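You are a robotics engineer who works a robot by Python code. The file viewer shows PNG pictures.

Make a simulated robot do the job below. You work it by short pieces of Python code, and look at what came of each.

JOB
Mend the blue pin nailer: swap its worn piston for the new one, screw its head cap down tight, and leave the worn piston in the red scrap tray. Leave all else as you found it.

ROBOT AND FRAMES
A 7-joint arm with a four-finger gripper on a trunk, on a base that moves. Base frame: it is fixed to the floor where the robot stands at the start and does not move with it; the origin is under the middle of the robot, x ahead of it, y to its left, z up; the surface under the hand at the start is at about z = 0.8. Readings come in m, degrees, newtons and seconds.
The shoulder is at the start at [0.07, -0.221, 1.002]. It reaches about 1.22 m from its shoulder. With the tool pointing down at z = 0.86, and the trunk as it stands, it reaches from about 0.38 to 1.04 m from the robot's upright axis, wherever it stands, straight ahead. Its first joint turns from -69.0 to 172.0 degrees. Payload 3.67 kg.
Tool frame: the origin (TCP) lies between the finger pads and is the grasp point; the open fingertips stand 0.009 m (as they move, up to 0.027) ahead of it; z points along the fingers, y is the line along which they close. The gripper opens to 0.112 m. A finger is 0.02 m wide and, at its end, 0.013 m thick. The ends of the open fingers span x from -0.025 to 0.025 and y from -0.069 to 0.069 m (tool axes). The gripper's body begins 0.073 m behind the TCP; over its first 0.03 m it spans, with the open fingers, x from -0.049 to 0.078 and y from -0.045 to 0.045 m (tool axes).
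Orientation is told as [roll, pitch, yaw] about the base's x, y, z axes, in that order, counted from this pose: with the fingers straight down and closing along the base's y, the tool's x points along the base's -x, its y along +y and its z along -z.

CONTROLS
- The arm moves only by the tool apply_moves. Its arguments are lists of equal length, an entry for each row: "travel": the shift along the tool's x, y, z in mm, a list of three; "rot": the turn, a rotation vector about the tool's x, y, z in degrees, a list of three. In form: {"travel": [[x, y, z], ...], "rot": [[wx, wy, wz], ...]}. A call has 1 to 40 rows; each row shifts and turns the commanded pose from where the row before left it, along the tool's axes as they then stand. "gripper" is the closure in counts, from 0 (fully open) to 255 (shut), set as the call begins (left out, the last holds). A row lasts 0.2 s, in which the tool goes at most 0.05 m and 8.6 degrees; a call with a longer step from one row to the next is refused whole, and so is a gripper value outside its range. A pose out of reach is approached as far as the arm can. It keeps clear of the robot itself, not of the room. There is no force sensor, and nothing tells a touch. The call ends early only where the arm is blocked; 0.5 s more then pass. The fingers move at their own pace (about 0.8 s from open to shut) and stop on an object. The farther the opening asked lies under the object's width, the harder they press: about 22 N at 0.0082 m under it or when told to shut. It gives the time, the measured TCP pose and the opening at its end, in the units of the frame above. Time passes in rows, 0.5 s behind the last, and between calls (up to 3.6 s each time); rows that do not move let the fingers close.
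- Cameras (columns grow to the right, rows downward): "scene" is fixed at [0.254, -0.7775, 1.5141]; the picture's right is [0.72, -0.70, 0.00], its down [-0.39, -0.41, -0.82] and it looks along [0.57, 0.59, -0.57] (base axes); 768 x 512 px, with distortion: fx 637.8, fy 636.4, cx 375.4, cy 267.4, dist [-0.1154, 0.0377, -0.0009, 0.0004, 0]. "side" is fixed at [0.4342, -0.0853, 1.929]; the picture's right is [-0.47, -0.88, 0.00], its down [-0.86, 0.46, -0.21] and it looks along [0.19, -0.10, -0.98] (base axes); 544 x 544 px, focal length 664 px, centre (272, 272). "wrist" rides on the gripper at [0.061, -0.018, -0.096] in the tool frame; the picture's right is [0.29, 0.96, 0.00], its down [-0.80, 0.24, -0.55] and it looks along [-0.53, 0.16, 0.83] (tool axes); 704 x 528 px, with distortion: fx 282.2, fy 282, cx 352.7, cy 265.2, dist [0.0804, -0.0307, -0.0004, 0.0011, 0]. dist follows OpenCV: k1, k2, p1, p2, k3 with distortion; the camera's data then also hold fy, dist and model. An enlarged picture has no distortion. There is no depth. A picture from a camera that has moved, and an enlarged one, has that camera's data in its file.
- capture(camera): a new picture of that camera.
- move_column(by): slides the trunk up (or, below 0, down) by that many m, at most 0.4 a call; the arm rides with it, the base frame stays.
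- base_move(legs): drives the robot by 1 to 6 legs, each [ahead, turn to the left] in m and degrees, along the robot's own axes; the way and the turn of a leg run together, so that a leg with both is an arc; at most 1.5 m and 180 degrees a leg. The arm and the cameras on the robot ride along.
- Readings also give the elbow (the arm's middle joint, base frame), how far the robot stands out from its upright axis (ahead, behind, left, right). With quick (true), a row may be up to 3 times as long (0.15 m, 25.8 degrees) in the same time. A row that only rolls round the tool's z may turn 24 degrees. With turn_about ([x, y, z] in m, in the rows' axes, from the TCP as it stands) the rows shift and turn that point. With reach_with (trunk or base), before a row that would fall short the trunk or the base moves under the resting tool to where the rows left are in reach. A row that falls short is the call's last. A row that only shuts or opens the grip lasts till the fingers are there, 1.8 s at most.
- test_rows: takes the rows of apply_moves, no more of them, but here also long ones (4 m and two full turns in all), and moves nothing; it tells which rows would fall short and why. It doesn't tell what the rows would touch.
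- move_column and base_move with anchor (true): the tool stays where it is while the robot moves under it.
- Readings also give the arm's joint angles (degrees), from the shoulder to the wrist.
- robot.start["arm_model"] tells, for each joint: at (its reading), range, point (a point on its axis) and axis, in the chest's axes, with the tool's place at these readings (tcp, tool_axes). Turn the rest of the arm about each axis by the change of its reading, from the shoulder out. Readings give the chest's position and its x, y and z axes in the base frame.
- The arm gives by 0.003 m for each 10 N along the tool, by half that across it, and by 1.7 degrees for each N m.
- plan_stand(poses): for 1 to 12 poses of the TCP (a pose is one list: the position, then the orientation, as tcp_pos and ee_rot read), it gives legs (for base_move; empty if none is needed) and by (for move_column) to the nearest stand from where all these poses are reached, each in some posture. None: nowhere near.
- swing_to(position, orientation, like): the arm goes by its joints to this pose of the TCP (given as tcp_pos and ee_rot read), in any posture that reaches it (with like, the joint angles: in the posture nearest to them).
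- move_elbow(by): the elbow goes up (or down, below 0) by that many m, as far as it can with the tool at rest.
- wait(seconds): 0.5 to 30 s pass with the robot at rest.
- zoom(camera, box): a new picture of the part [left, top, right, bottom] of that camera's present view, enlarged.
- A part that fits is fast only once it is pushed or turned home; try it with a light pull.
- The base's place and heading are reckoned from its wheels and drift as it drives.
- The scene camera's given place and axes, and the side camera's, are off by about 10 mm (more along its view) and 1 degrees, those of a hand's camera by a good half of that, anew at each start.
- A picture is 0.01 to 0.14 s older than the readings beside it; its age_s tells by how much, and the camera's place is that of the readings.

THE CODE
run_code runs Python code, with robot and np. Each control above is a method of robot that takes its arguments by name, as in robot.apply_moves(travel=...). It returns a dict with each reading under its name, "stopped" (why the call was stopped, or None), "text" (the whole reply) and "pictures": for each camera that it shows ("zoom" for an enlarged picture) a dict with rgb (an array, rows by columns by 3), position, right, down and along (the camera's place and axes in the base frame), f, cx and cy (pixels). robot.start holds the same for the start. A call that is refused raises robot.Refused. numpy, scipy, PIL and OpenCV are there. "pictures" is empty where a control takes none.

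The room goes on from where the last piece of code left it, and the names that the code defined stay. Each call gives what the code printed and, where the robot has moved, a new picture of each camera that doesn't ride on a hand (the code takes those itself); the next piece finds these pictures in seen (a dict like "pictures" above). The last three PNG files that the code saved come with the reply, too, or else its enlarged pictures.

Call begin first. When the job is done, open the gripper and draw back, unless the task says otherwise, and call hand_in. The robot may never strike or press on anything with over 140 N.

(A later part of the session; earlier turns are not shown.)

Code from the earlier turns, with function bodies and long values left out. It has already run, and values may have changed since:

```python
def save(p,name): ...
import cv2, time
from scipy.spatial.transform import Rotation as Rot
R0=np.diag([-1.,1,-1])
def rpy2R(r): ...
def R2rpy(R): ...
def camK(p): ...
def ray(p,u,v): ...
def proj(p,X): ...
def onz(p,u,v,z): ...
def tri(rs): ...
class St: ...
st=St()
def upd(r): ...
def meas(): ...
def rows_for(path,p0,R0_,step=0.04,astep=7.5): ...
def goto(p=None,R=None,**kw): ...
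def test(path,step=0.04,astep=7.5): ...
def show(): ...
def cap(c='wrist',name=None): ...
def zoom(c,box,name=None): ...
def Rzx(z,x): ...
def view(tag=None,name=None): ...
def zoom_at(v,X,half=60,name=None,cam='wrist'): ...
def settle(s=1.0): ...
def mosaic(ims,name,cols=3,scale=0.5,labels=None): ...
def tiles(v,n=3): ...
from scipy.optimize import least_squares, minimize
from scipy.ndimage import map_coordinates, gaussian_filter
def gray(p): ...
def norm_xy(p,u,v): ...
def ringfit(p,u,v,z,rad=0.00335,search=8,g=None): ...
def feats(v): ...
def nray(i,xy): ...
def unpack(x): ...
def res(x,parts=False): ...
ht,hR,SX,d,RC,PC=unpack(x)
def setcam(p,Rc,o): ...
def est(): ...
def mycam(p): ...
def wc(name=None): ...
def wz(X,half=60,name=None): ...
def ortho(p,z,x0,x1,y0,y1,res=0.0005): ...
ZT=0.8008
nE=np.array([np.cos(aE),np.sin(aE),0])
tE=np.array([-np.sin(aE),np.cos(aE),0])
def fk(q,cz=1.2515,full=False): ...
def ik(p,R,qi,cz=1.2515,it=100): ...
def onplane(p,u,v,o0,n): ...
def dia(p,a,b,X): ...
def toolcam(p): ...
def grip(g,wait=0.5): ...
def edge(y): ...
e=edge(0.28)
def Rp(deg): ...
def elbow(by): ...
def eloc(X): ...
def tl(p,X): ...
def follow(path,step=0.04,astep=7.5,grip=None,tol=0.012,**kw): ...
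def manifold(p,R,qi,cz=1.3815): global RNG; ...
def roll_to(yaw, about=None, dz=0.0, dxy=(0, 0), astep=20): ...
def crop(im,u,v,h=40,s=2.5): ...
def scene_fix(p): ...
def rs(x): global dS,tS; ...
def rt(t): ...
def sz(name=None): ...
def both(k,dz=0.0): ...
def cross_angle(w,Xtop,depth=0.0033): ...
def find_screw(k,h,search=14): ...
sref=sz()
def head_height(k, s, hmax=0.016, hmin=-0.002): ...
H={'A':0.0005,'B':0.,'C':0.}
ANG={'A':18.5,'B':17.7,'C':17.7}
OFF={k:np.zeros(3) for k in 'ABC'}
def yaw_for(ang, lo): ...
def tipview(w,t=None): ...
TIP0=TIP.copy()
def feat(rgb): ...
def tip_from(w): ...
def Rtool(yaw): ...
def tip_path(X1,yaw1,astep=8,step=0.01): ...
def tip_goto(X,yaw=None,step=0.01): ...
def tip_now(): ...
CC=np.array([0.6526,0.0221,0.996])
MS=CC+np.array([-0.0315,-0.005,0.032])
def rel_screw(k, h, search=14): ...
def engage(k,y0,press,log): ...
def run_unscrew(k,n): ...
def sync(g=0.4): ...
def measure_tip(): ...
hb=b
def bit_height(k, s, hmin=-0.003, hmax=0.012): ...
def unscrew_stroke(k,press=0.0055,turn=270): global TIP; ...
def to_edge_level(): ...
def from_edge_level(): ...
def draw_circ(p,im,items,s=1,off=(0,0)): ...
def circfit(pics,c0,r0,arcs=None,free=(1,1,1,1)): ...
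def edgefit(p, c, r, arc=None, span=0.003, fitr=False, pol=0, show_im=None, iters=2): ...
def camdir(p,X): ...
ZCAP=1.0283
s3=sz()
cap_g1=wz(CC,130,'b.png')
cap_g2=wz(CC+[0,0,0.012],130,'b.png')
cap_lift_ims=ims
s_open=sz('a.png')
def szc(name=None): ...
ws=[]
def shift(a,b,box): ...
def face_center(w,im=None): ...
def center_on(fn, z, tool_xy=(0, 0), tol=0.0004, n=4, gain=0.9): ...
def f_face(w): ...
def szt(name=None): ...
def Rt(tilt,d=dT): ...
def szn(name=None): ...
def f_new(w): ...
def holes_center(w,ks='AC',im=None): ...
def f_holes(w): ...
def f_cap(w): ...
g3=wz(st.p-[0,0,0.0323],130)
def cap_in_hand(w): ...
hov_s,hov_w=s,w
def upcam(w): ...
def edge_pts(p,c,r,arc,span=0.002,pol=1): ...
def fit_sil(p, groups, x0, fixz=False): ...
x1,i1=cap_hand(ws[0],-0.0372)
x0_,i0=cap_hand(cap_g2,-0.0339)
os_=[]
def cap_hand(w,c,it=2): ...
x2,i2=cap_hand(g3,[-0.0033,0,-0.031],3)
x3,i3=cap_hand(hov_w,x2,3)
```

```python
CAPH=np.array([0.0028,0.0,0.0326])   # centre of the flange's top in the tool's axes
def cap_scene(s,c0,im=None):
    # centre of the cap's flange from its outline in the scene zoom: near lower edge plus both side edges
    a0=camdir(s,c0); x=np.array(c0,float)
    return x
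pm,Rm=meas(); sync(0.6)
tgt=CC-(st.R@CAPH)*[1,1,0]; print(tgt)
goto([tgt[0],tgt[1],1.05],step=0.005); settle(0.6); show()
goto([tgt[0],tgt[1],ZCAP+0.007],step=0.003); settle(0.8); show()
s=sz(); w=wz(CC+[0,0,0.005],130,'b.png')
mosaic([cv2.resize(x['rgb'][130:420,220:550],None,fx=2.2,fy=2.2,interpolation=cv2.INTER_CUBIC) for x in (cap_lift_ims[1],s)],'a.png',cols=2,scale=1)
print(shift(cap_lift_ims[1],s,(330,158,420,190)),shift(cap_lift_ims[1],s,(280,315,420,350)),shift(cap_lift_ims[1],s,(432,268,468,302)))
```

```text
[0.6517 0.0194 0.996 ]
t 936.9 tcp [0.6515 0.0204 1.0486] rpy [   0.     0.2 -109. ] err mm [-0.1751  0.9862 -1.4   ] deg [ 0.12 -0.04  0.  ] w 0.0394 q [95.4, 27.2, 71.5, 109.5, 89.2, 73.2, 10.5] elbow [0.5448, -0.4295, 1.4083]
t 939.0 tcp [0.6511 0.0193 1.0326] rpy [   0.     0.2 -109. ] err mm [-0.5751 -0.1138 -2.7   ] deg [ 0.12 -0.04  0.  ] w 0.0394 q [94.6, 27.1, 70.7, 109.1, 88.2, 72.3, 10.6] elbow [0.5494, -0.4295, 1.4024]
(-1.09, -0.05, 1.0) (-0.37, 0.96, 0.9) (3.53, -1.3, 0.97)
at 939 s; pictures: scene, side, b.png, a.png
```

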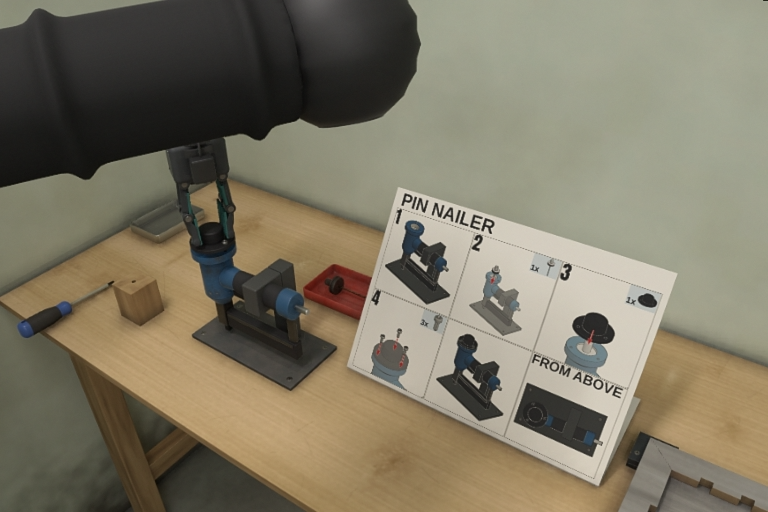

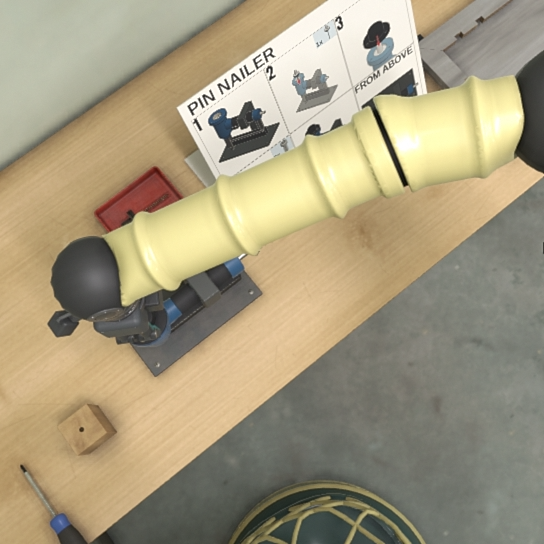

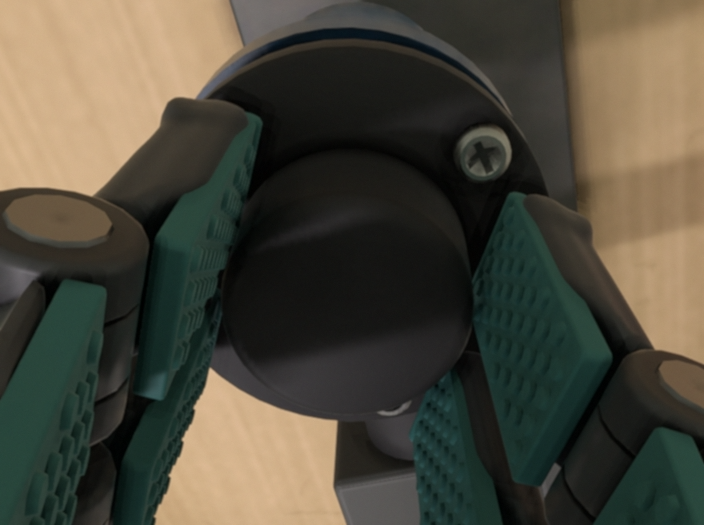

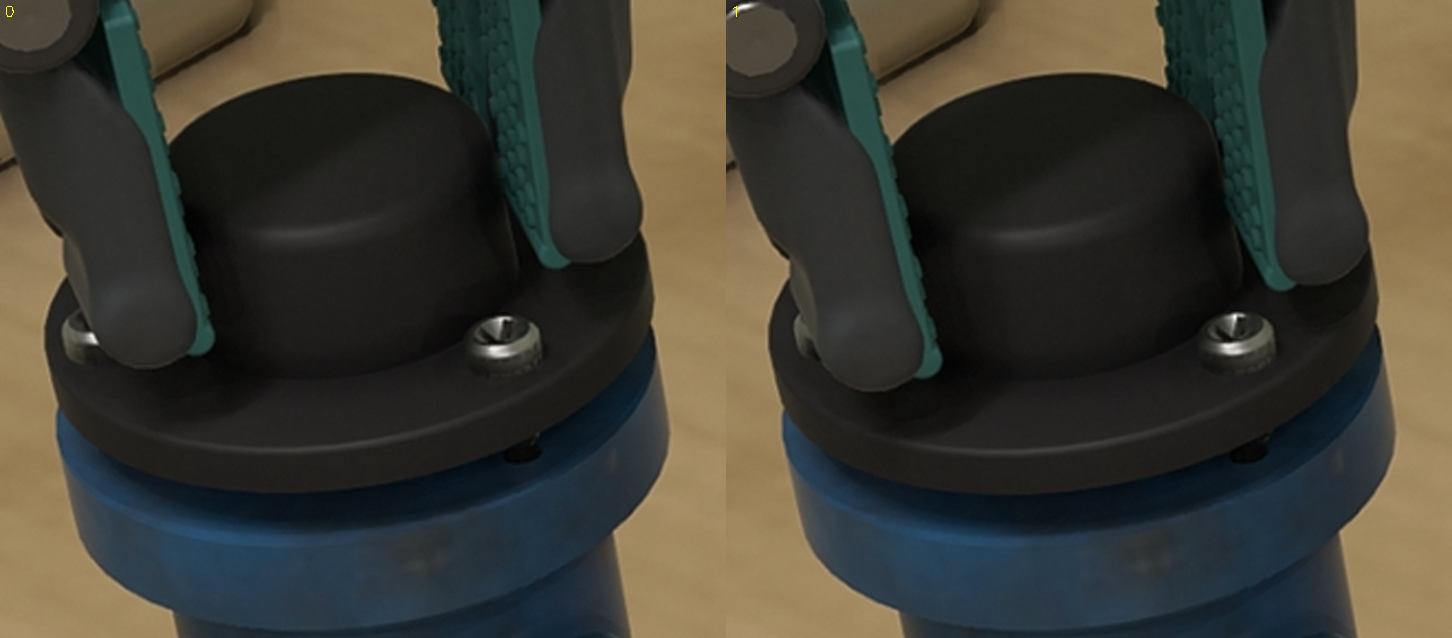

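```python
def cap_off(s):
    return [shift(sref,s,b) for b in [(335,178,415,205),(250,335,300,375),(440,330,515,372),(320,350,420,385)]]
for z in [1.0305,1.0275]:
    goto([st.p[0],st.p[1],z],step=0.0015); settle(0.7); show(); s=sz(); print(cap_off(s))
w=wz(CC,130)
mosaic([cv2.resize(x['rgb'][130:420,220:550],None,fx=2.2,fy=2.2,interpolation=cv2.INTER_CUBIC) for x in (s3,s)],'a.png',cols=2,scale=1)
mosaic([cap_g1,w],'b.png',cols=2,scale=1)
```

```text
t 940.8 tcp [0.6528 0.0201 1.0303] rpy [   0.     0.2 -109. ] err mm [ 1.1249  0.6862 -0.2   ] deg [ 0.12 -0.04  0.  ] w 0.0394 q [94.4, 26.9, 70.5, 108.9, 87.9, 72.1, 10.6] elbow [0.5481, -0.425, 1.3974]
[(-1.08, -11.15, 1.0), (-1.13, -4.76, 0.95), (0.93, -1.06, 0.98), (4.01, -2.58, 0.76)]
t 942.2 tcp [0.6523 0.0209 1.0275] rpy [   0.     0.1 -109. ] err mm [0.6249 1.4862 0.    ] deg [ 0.03 -0.01  0.  ] w 0.0394 q [94.2, 26.8, 70.4, 108.8, 87.8, 71.9, 10.7] elbow [0.5481, -0.4272, 1.3971]
[(0.88, -1.72, 0.99), (-0.28, -0.73, 0.96), (0.86, -1.13, 0.99), (-1.07, -1.34, 0.94)]
at 942 s; pictures: scene, side, a.png, b.png
```

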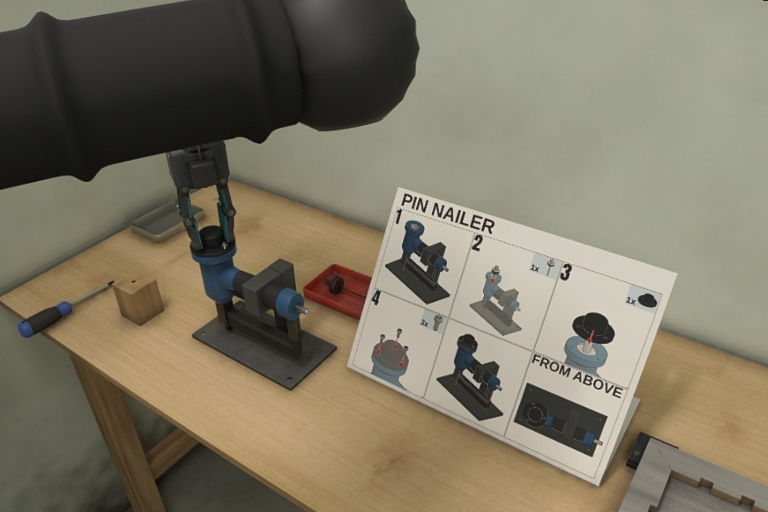

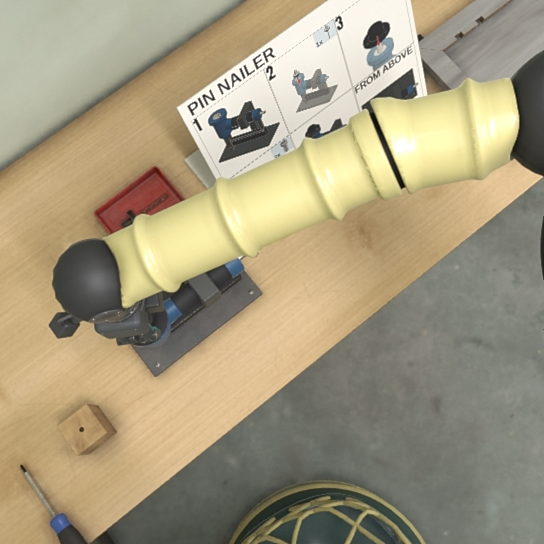

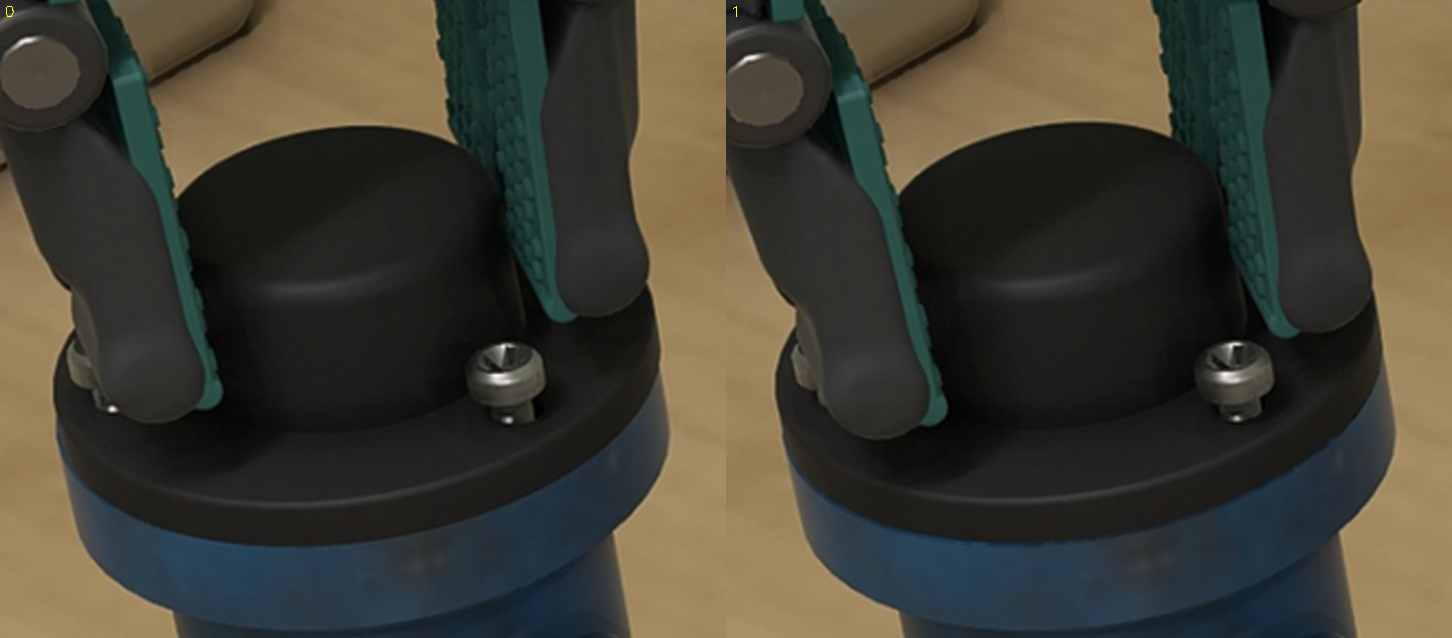

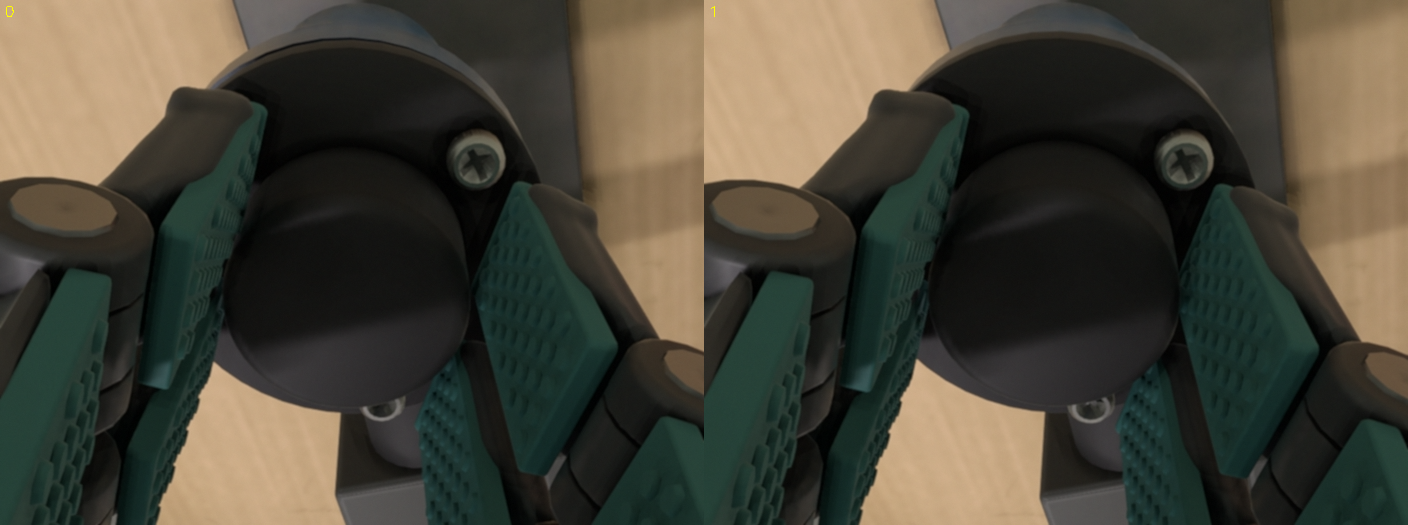

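```python
goto(st.p-[0,0,0.0018],step=0.001); settle(0.7); show(); print(cap_off(sz()))
print(grip(152,0.8)); grip(110); s=sz(); print(cap_off(s))
goto([CC[0],CC[1],1.11],step=0.01)
insp=[]
for yaw in [-109,-19,-199]:
    if yaw==-199: goto(None,[0,0,-109])
    R=rpy2R([0,0,yaw]); goto(np.array([CC[0],CC[1],1.11])-R[:,0]*0.035,R); settle(0.6); insp.append(wz(CC,75))
goto([CC[0],CC[1],1.15],[0,0,-109]); settle(0.5); s_back=sz()
print(cap_off(s_back),head_height('A',s_back),head_height('B',s_back))
mosaic(insp+[s_back],'a.png',cols=2,scale=1)
```

```text
t 943.4 tcp [0.6525 0.0207 1.0273] rpy [   0.     0.2 -109. ] err mm [0.8249 1.2862 1.6   ] deg [ 0.12 -0.04  0.  ] w 0.0394 q [94.2, 26.9, 70.4, 108.8, 87.8, 71.8, 10.6] elbow [0.5481, -0.4272, 1.3971]
[(0.85, -1.23, 0.99), (-0.19, -1.12, 0.96), (0.88, -1.1, 1.0), (0.28, -1.19, 0.98)]
0.0458
[(0.77, -1.16, 1.0), (-0.07, -0.02, 0.96), (0.88, -1.1, 1.0), (0.38, -1.12, 0.98)]
[(0.6, -1.22, 1.0), (-0.02, -1.37, 0.99), (0.88, -1.11, 1.0), (0.25, -1.14, 0.98)] (np.float32(0.8517146), np.float64(0.004100000000000003), -1) (np.float32(0.8440466), np.float64(0.004100000000000003), -1)
at 964 s; pictures: scene, side, a.png
```

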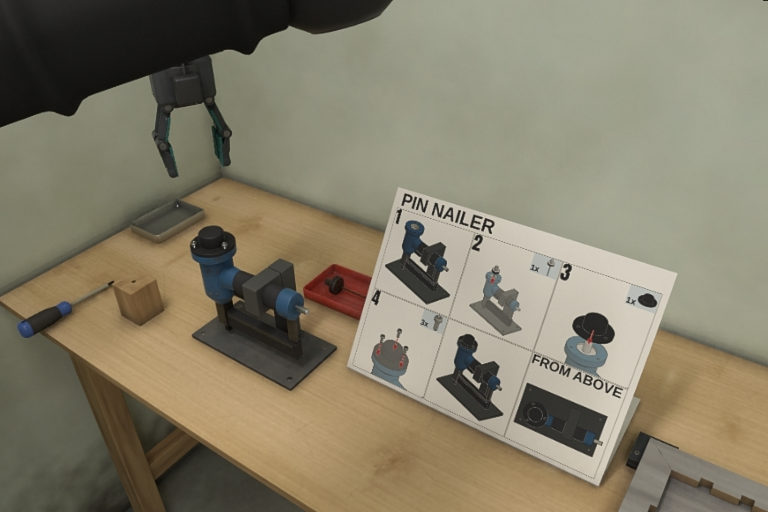

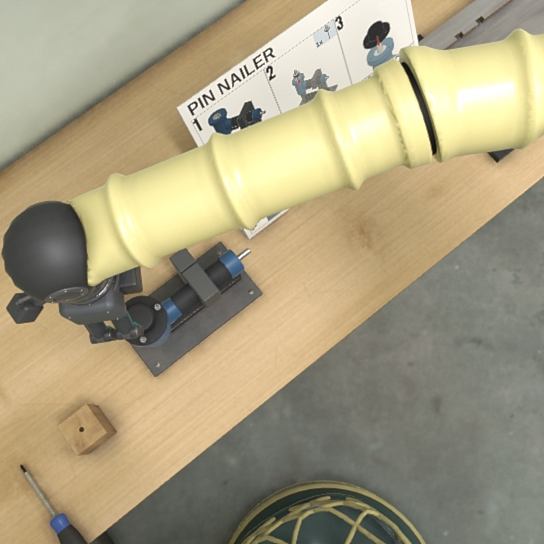

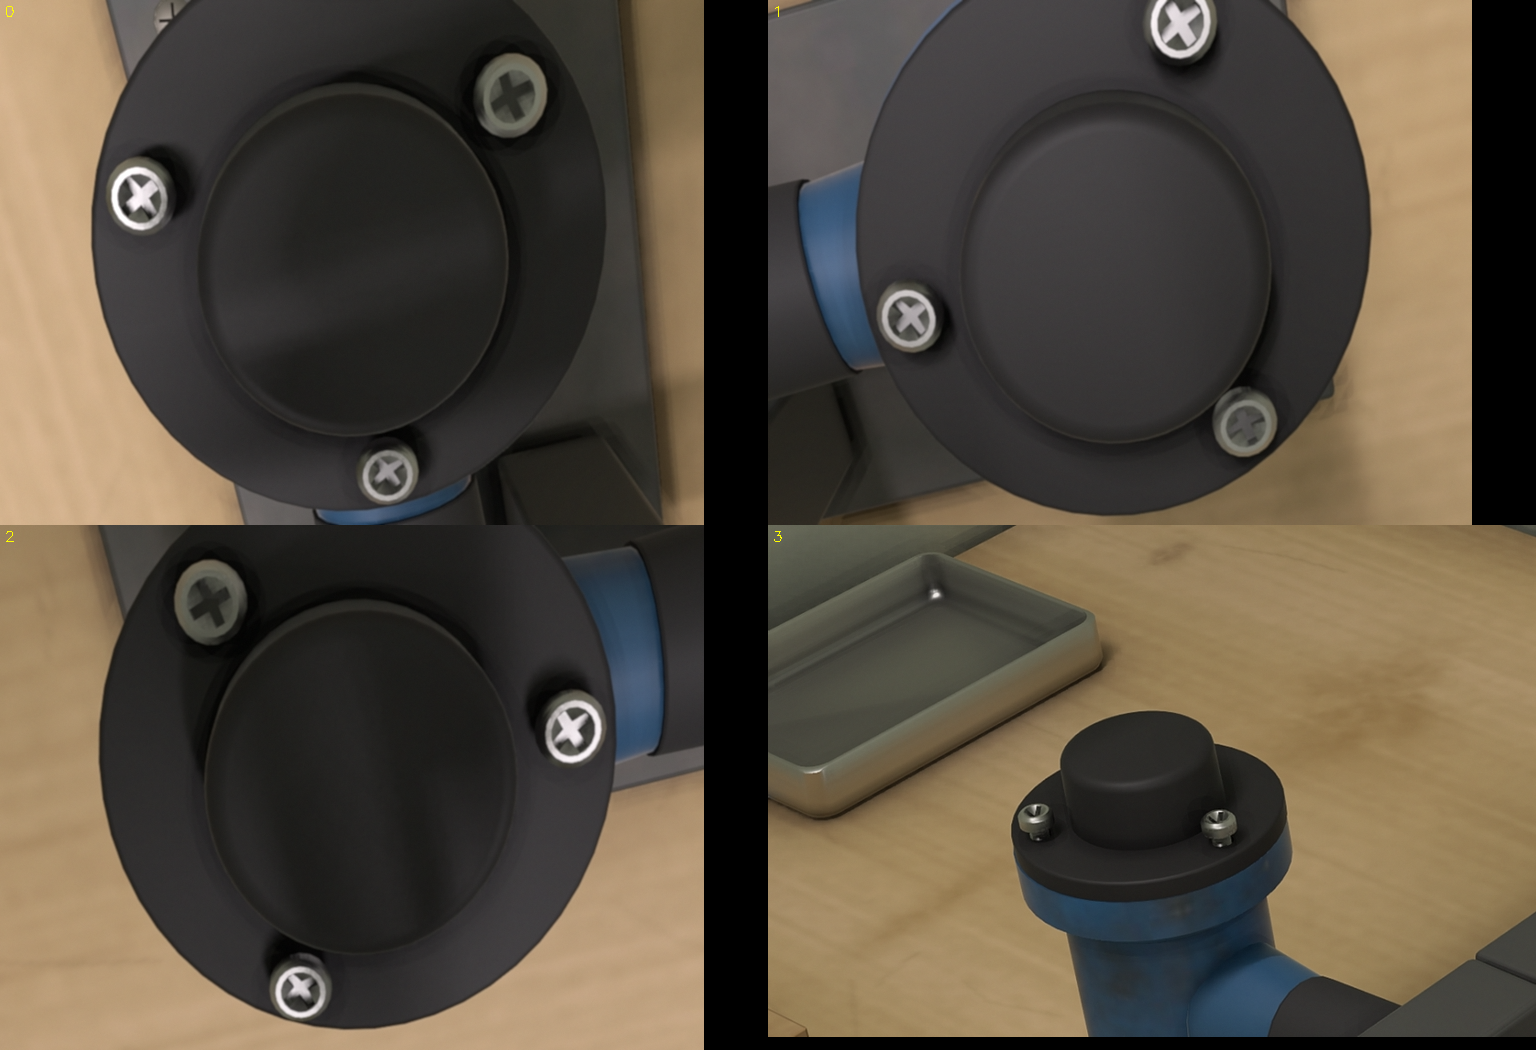

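```python
for p in insp:
    c,r,q=edgefit(p,[CC[0],CC[1],0.9912],0.0358,None,span=0.003,pol=1,fitr=True); print('cap',((c-CC)*1000).round(2)[:2],round(r*1000,2),round(q,2))
    for k in 'ABC':
        X=SX[k]+[0,0,0.0041]+(c-CC)*[1,1,0]; uv=proj(p,X)[0]; qq,s_,E=ringfit(p,*uv,X[2],rad=0.00323,search=14); Xm=onz(p,qq[0],qq[1],X[2])
        print('  ',k,((Xm-X)*1000).round(2)[:2],round(s_,2),qq[2].round(2),np.round(cross_angle(p,Xm)[:2],2))
```

```text
cap [-0.23 -0.38] 35.86 0.75
   A [-0.49 -0.27] 1.45 1.01 [35.45  0.46]
   B [-0.43 -0.31] 1.34 1.01 [43.19  0.35]
   C [-0.47 -0.23] 0.92 0.99 [25.47  0.57]
cap [ 1.   -0.86] 35.92 0.78
   A [-0.57 -0.28] 1.18 1.02 [34.86  0.63]
   B [-0.57 -0.36] 1.46 1.01 [37.95  0.58]
   C [-0.46 -0.31] 1.08 1.0 [27.54  0.4 ]
cap [ 0.5  -0.88] 35.9 0.78
   A [-0.55 -0.28] 1.51 1.01 [36.96  0.14]
   B [-0.47 -0.38] 1.46 1.01 [37.39  0.53]
   C [-0.42 -0.35] 0.72 0.97 [25.09  0.53]
at 964 s; pictures: none, as the robot has not moved
```

```python
grip(140)
goto([0.60,0.12,1.20],[0,0,-120]); goto(e+nE*0.10+[0,0,0.33],Rp(0))
follow([(e+nE*0.08+[0,0,0.26],Rp(25)),(e+nE*0.08+[0,0,0.17],Rp(55))]); show()
while st.r['elbow'][2]>0.95:
    z0=st.r['elbow'][2]; elbow(-min(0.2,z0-0.90))
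    if z0-st.r['elbow'][2]<0.01: break
goto(e-nE*0.03+[0,0,0.13],Rp(72)); goto(e-nE*0.085+[0,0,0.09],Rp(86)); settle(); show(); sync(0.6)
h1=wz(e+nE*0.03+[0,0,0.015],90)
goto(e-nE*0.085+[0,0,0.024],Rp(85.2),step=0.02); settle(); show()
h2=wz(e+[0,0,0.015],120)
mosaic([h1,h2],'a.png',cols=2,scale=1)
```

```text
t 970.9 tcp [0.4872 0.2952 0.9707] rpy [   0.    55.1 -169.3] err mm [ 0.277   0.2095 -0.1   ] deg [ 0.02 -0.1  -0.1 ] w 0.0508 q [95.3, -20.1, 50.9, 113.4, 34.8, 90.4, 141.1] elbow [0.5515, -0.0187, 1.4067]
t 972.8 tcp [0.4856 0.2972 0.9697] rpy [   0.1   55.2 -169.1] err mm [-1.323   2.2095 -1.1   ] deg [-0.02 -0.21  0.02] w 0.0508 q [72.5, -6.2, 65.3, 113.2, 15.0, 102.6, 115.5] elbow [0.554, -0.1342, 1.2189]
t 974.6 tcp [0.4856 0.2969 0.9699] rpy [   0.1   55.1 -169.1] err mm [-1.323   1.9095 -0.9   ] deg [-0.04 -0.11  0.02] w 0.0508 q [46.1, 1.0, 84.9, 113.3, -9.5, 104.0, 85.2] elbow [0.444, -0.1959, 1.0228]
t 976.4 tcp [0.4859 0.2957 0.9702] rpy [   0.1   55.1 -169.1] err mm [-1.023   0.7095 -0.6   ] deg [-0.04 -0.11  0.02] w 0.0508 q [21.4, -0.9, 103.6, 113.3, -29.6, 94.9, 59.7] elbow [0.2672, -0.1771, 0.9047]
t 979.2 tcp [0.3251 0.2655 0.8891] rpy [  -3.    86.1 -172.2] err mm [ 0.2544  1.4274 -1.7   ] deg [ 0.22 -0.07 -0.01] w 0.0508 q [15.6, 6.8, 79.4, 106.5, -72.2, 92.2, 83.6] elbow [0.2038, -0.2456, 0.8841]
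t 981.4 tcp [0.3246 0.264  0.8243] rpy [   4.    85.6 -165.3] err mm [-0.2456 -0.0726 -0.5   ] deg [-0.22 -0.46 -0.09] w 0.0508 q [14.3, 7.0, 79.1, 99.4, -72.8, 90.4, 89.9] elbow [0.1923, -0.248, 0.8771]
at 981 s; pictures: scene, side, a.png
```

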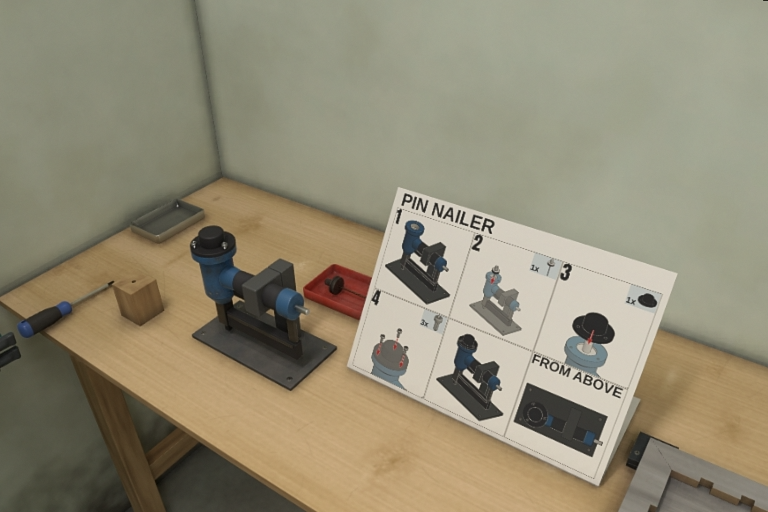

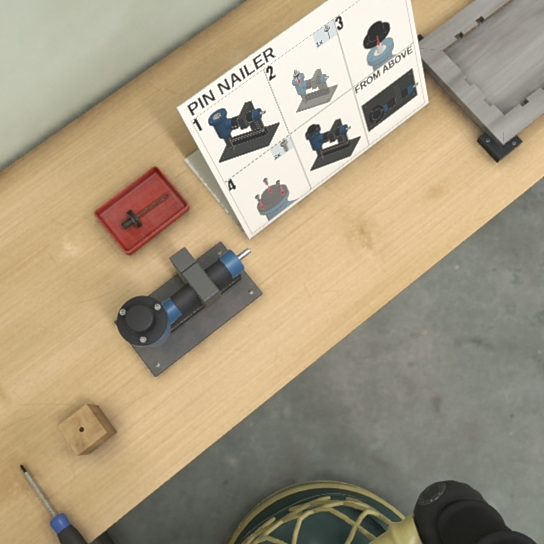

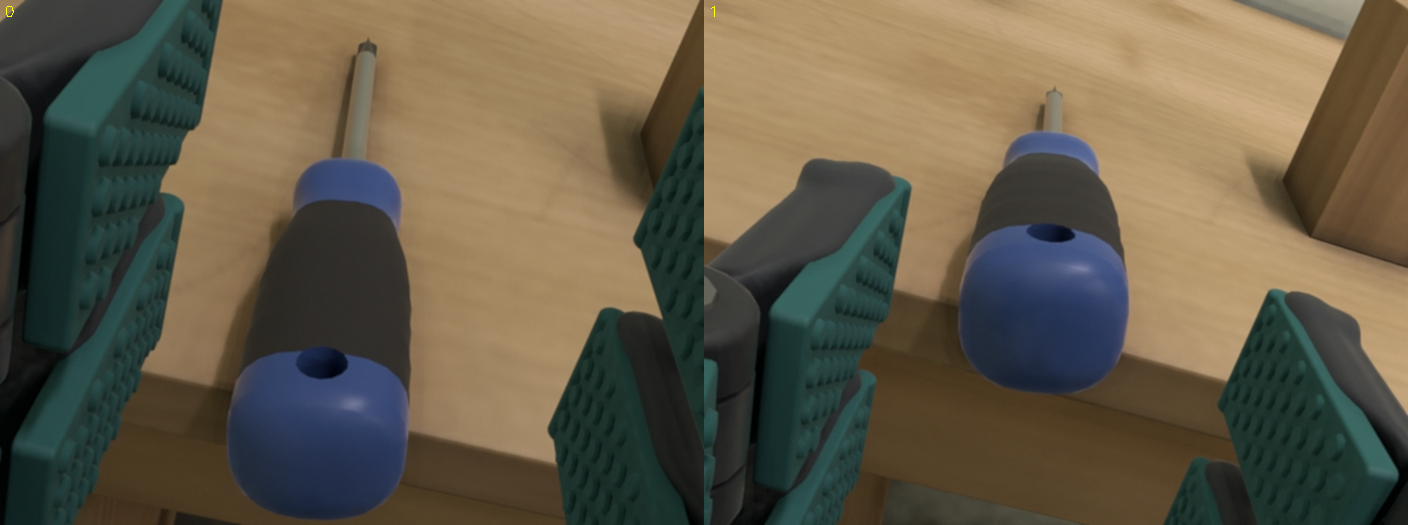

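```python
X,err=tri([ray(h1,321,363),ray(h2,346,233)]); print('hole',eloc(X),err)
print('edge',[eloc(onz(p,u,v,ZT)).round(1) for p,u,v in [(h1,142,371),(h1,553,463),(h2,190,289),(h2,520,379)]])
tp=np.mean([onz(p,u,v,ZT+0.0035) for p,u,v in [(h1,368,45),(h2,350,94)]],0); print('tip',eloc(tp))
Xb,err=tri([ray(h1,318,434),ray(h2,340,309)]); print('butt',eloc(Xb),err)
az=np.arctan2((tp-Xb)@tE,(tp-Xb)@nE); print(np.degrees(az))
Rg2=Rot.from_euler('z',az).as_matrix()@Rp(85.3)
Pg2=e+nE*(-0.0312)+tE*(eloc(Xb)[1]*1e-3)+[0,0,0.0188]
goto(Pg2-Rg2[:,2]*0.04,Rg2,step=0.01); goto(Pg2,step=0.008); settle(); show()
a=wz(Pg2+Rg2[:,2]*0.02,130,'a.png')
```

```text
hole [-22.9744   3.7467  29.797 ] [np.float64(0.00010221022243032711), np.float64(0.00010221022243046506)]
edge [array([-3.3, 36. ,  0. ]), array([ -2.7, -50.8,   0. ]), array([-4.9, 31.4,  0. ]), array([ -4.4, -45. ,   0. ])]
tip [164.6482   4.7885   3.5   ]
butt [-26.7021   1.0139  16.5844] [np.float64(0.0001427310597764204), np.float64(0.00014273105977643958)]
1.1300498495601956
t 984.6 tcp [0.3779 0.2757 0.8179] rpy [   3.3   85.4 -164.7] err mm [ 0.3974  0.5503 -1.7   ] deg [-0.24 -0.16  0.08] w 0.0508 q [17.5, 6.5, 81.3, 97.1, -69.4, 86.4, 91.4] elbow [0.2247, -0.2479, 0.8862]
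at 985 s; pictures: scene, side, a.png
```

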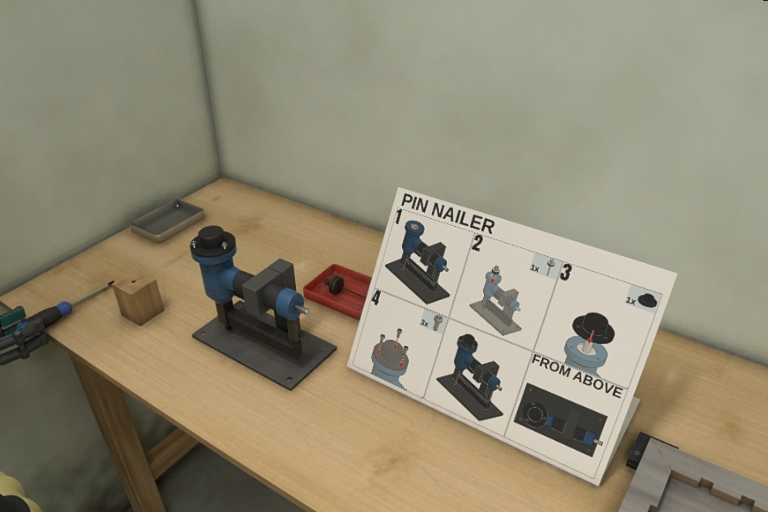

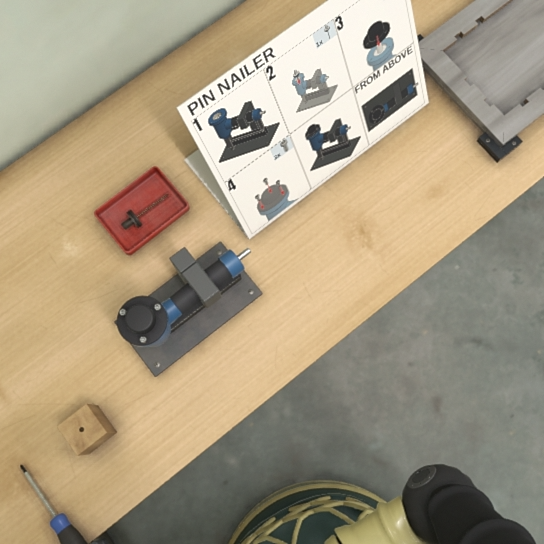

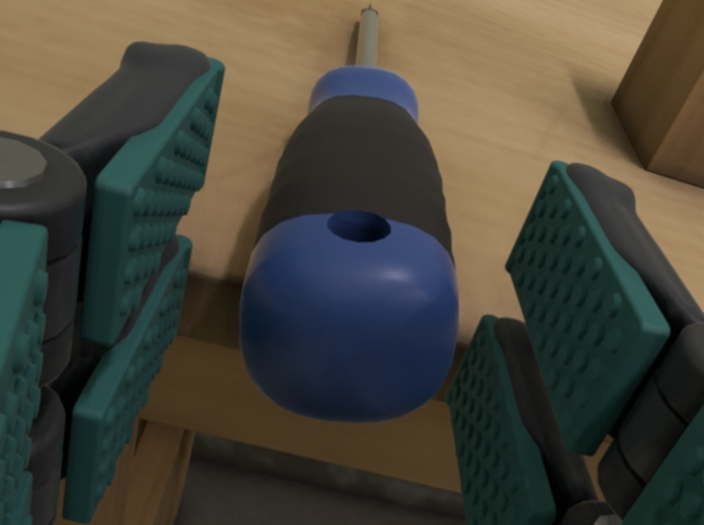

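```python
goto(st.p+[0,0,0.0012]); settle(0.5); print(grip(172)); print(grip(255,0.8)); Pg2=st.p.copy()
goto(Pg2+[0,0,0.03],step=0.008); settle(0.5); hb2=wz(st.p+st.R[:,2]*0.02,130)
goto(e-nE*0.01+[0,0,0.13],Rp(72)); from_edge_level()
goto([0.60,0.12,1.26],[0,0,-90]); st.yaw=-90
TIP=TIP0.copy(); tip_goto(MS+[0,0,0.01],step=0.03); roll_to(12,about=TIP); elbow(1.50-st.r['elbow'][2]); settle(); sync(0.7)
w,sc=measure_tip(); print(TIP*1000,sc); show()
s=sz(); print(proj(s,tip_now()),proj(s,meas()[0]+meas()[1]@TIP))
mosaic([hb,hb2],'b.png',cols=2,scale=1); mosaic([tipview(w),crop(s['rgb'],*proj(s,tip_now())[0],h=37.5,s=6)],'a.png',cols=2,scale=1)
```

```text
0.0366
0.0321
t 992.6 tcp [0.4883 0.2943 0.9674] rpy [   0.4   55.  -168.9] err mm [ 1.377  -0.6905 -3.4   ] deg [-0.23 -0.04 -0.03] w 0.0321 q [21.7, -0.6, 103.5, 113.3, -29.3, 95.0, 59.9] elbow [0.271, -0.1791, 0.9077]
t 995.0 tcp [0.4878 0.2945 0.9673] rpy [   0.4   55.1 -168.9] err mm [ 0.877  -0.4905 -3.5   ] deg [-0.21 -0.14 -0.03] w 0.0321 q [57.2, -0.6, 76.5, 113.3, 0.6, 104.8, 97.5] elbow [0.5016, -0.1803, 1.097]
t 996.9 tcp [0.488  0.2944 0.9672] rpy [   0.4   55.1 -168.9] err mm [ 1.077  -0.5905 -3.6   ] deg [-0.21 -0.14 -0.03] w 0.0321 q [80.2, -9.9, 59.9, 113.2, 22.2, 99.4, 124.3] elbow [0.567, -0.1024, 1.2809]
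t 999.3 tcp [0.5055 0.2982 1.2002] rpy [   0.1    0.  -169.1] err mm [-1.0687 -0.5381 -0.6   ] deg [-0.1  -0.02  0.1 ] w 0.0321 q [87.0, -1.5, 96.6, 103.2, 88.6, 97.3, 93.6] elbow [0.5871, -0.1706, 1.3625]
t 1007.6 tcp [0.6202 0.018  1.2382] rpy [-0.6  0.2 11.8] err mm [-0.9394  0.8061  1.4715] deg [-0.27 -0.08 -0.2 ] w 0.0321 q [104.6, 30.0, 82.4, 114.1, 101.5, 85.4, -109.1] elbow [0.5251, -0.4483, 1.4964]
[  1.1217   1.6737 198.7246] 0.9770344495773315
t 1009.9 tcp [0.6215 0.0184 1.2267] rpy [-0.5  0.1 12.3] err mm [ 0.2164  0.7236 -0.0171] deg [-0.11 -0.12  0.23] w 0.0321 q [104.0, 29.9, 82.0, 114.1, 100.7, 84.8, -109.4] elbow [0.5272, -0.4495, 1.4877]
[[255.4891 221.6355]] [[257.0258 220.3378]]
at 1010 s; pictures: scene, side, b.png, a.png
```

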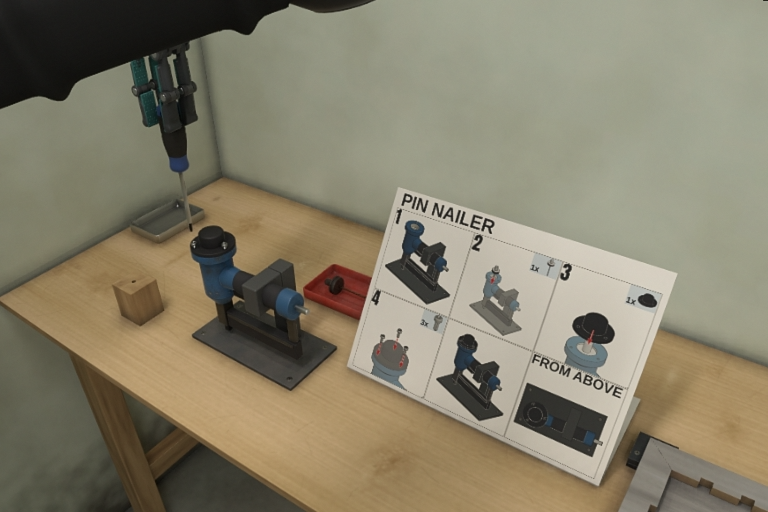

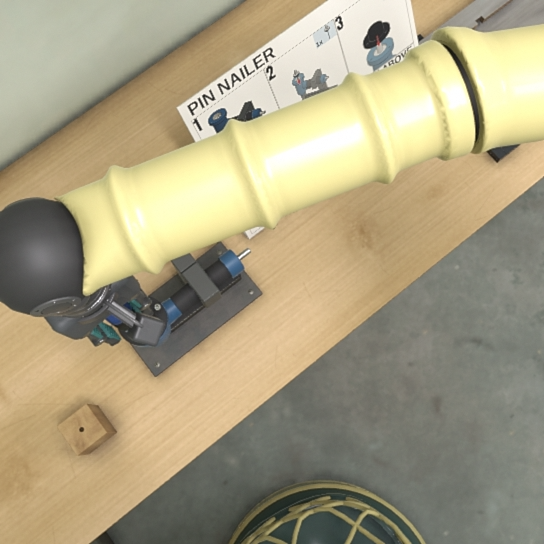

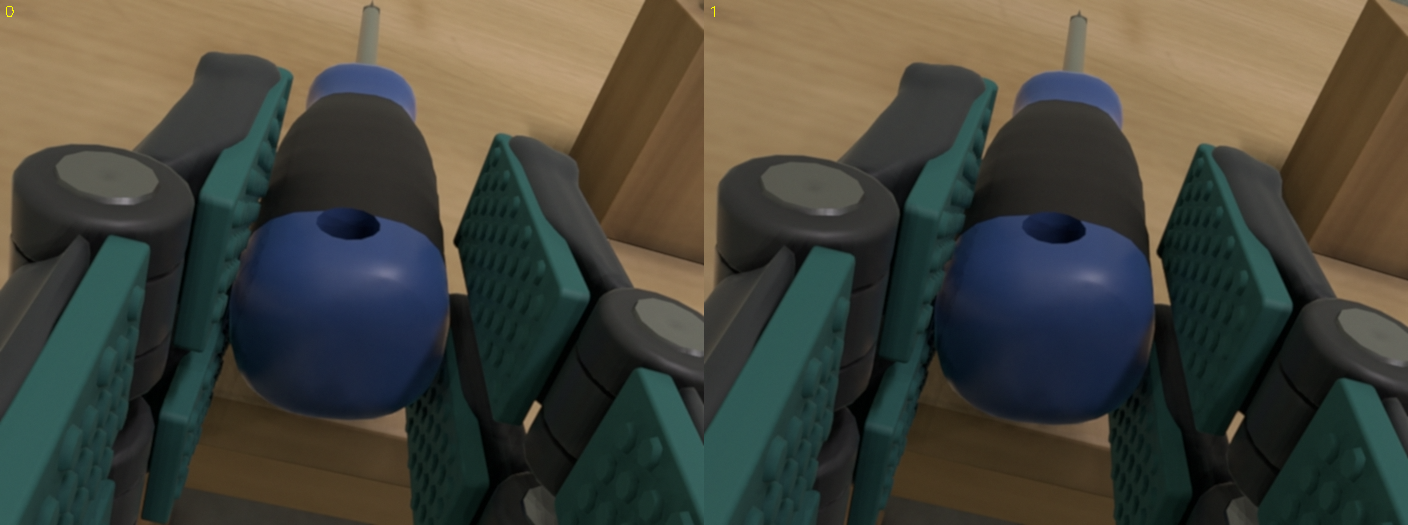

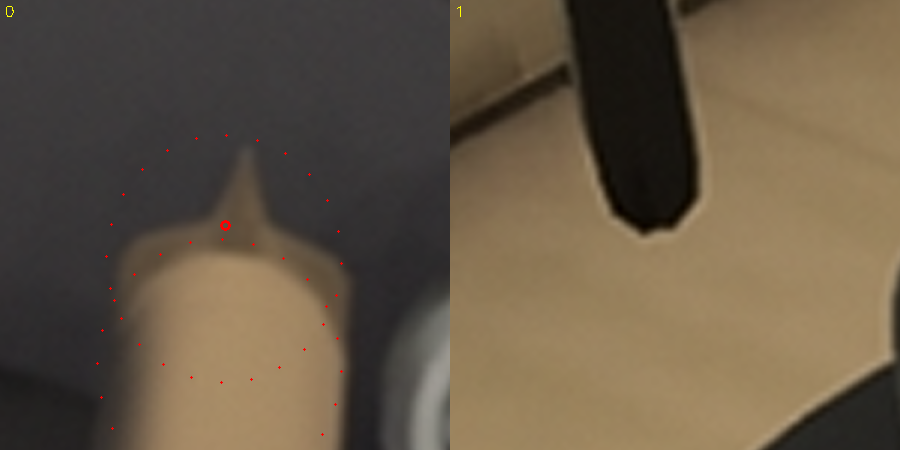

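```python
BIT=6.0
for k in 'ABC': H[k]=0.0041; OFF[k]=np.zeros(3)
ANG.update(A=35.,B=38.,C=26.); NT={k:0 for k in 'ABC'}
def look_screw(k):
    tip_goto(SX[k]+[0,0,0.036],step=0.02); settle(0.5); f=find_screw(k,H[k]); return f
def screw_stroke(k,turn=270,press=0.0058):
    global TIP
    log=[]; f=look_screw(k); log.append(f"ang {f['ang']%90:.1f}/{f['conf']:.2f}")
    if f['conf']>0.35 and f['score']>0.8: ANG[k]=f['ang']%90
    else: raise RuntimeError(f'poor look {log} {f["score"]}')
    y0=yaw_for(ANG[k],-17); turn=min(turn,y0+266)
    X=engage(k,y0,press,log)
    im1,w_,s_=both(k,H[k]); b1=bit_height(k,s_)
    X1=tip_now()-[0,0,0.0008*turn/360]; T0=TIP.copy()
    if H[k]<0.003: TIP=TIP-np.clip(TIP*0.3,-0.0008,0.0008)*[1,1,0]
    tip_goto(X1,y0-turn); TIP=T0; tip_goto(X1)
    settle(0.5); z1=st.r['tcp_pos'][2]+(st.R@TIP)[2]-X[2]; log.append(f'end {z1*1000:.1f}')
    im2,w_,s_=both(k,H[k]); b2=bit_height(k,s_); log.append(f'bit {b1*1000:.1f}>{b2*1000:.1f}')
    tip_goto(X+[0,0,0.008],step=0.003)
    measure_tip(); s=sz(); us=proj(s,X+[0,0,0.008])[0]; c3=crop(s['rgb'],us[0],us[1],h=60,s=2.5)
    hh=head_height(k,s,0.006) if k!='C' else (1,b2-0.0113,0)
    NT[k]+=turn
    print(k,f'y0 {y0:.0f} turn {turn:.0f} total {NT[k]:.0f} h',round(hh[1]*1000,2),round(float(hh[0]),2),*log,'tip',(TIP[:2]*1000).round(1),'w',st.r['gripper_width'])
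    dh=hh[1]-H[k]; H[k]=hh[1]
    return dh,turn,[im1,im2,np.vstack([crop(f['w']['rgb'],*f['q'][:2],h=50,s=3),c3])]
def run_screw(seq):
    ims=[]
    try:
        for k in seq:
            if H[k]<0.0009: print(k,'nearly down'); continue
            dh,turn,im=screw_stroke(k); ims+=im
            if abs(dh+0.0008*turn/360)>0.00035: print('unexpected',dh); break
            if st.r['elbow'][2]>1.545: elbow(-0.04); settle(0.5); sync()
    finally:
        if ims: mosaic(ims,'a.png',cols=9 if len(ims)>6 else 6,scale=0.55 if len(ims)>6 else 0.8)
run_screw('A')
```

```text
A y0 28 turn 270 total 270 h 3.5 0.79 ang 34.2/0.62 d[-0.7 -0.5]/0.92 d[-0.7 -0.5]/0.93 d[ 0.5 -0. ]/0.88 seat -3.7 end -4.4 bit 14.8>14.4 tip [2.4 1.7] w 0.0321
at 1032 s; pictures: scene, side, a.png
```

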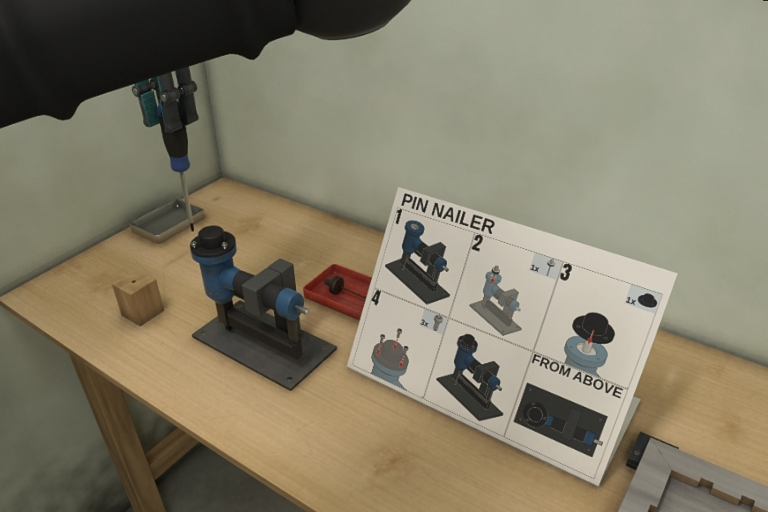

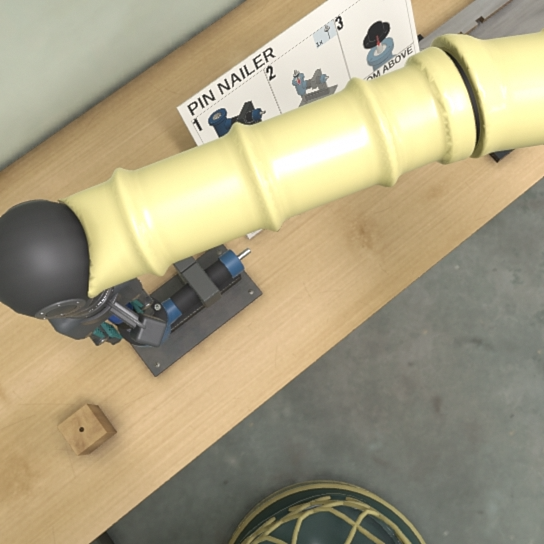

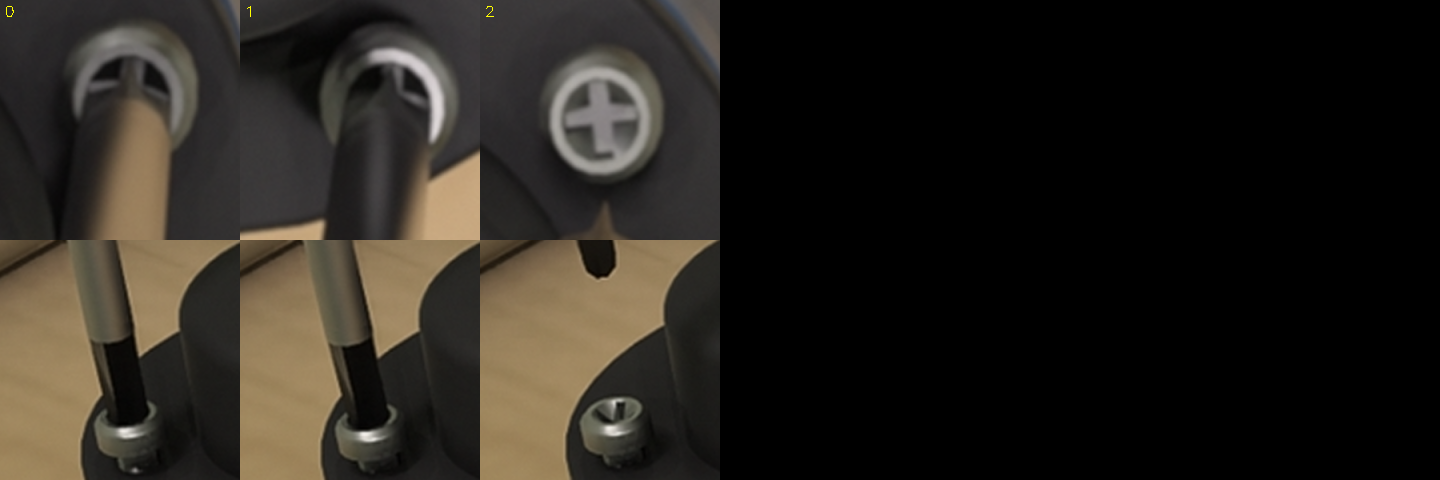

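```python
run_screw('BCA')
```

```text
B y0 29 turn 270 total 270 h 3.5 0.78 ang 34.8/0.62 d[ 0.6 -1.2]/0.99 d[-0.1 -0.5]/0.90 seat -3.2 end -1.9 bit 15.3>14.7 tip [2.6 1.7] w 0.0321
C y0 21 turn 270 total 270 h 3.5 1.0 ang 27.2/0.63 d[0.6 0.7]/0.74 d[ 0.1 -0.5]/0.85 seat -2.4 end -3.7 bit 15.3>14.8 tip [3.6 1.8] w 0.0321
A y0 32 turn 270 total 540 h 2.9 0.7 ang 37.6/0.65 d[0.8 1.1]/0.80 d[0.9 1.2]/0.80 d[-0.4 -0.8]/1.02 seat -3.3 end -3.0 bit 14.4>13.8 tip [3.7 1.9] w 0.0317
at 1100 s; pictures: scene, side, a.png
```

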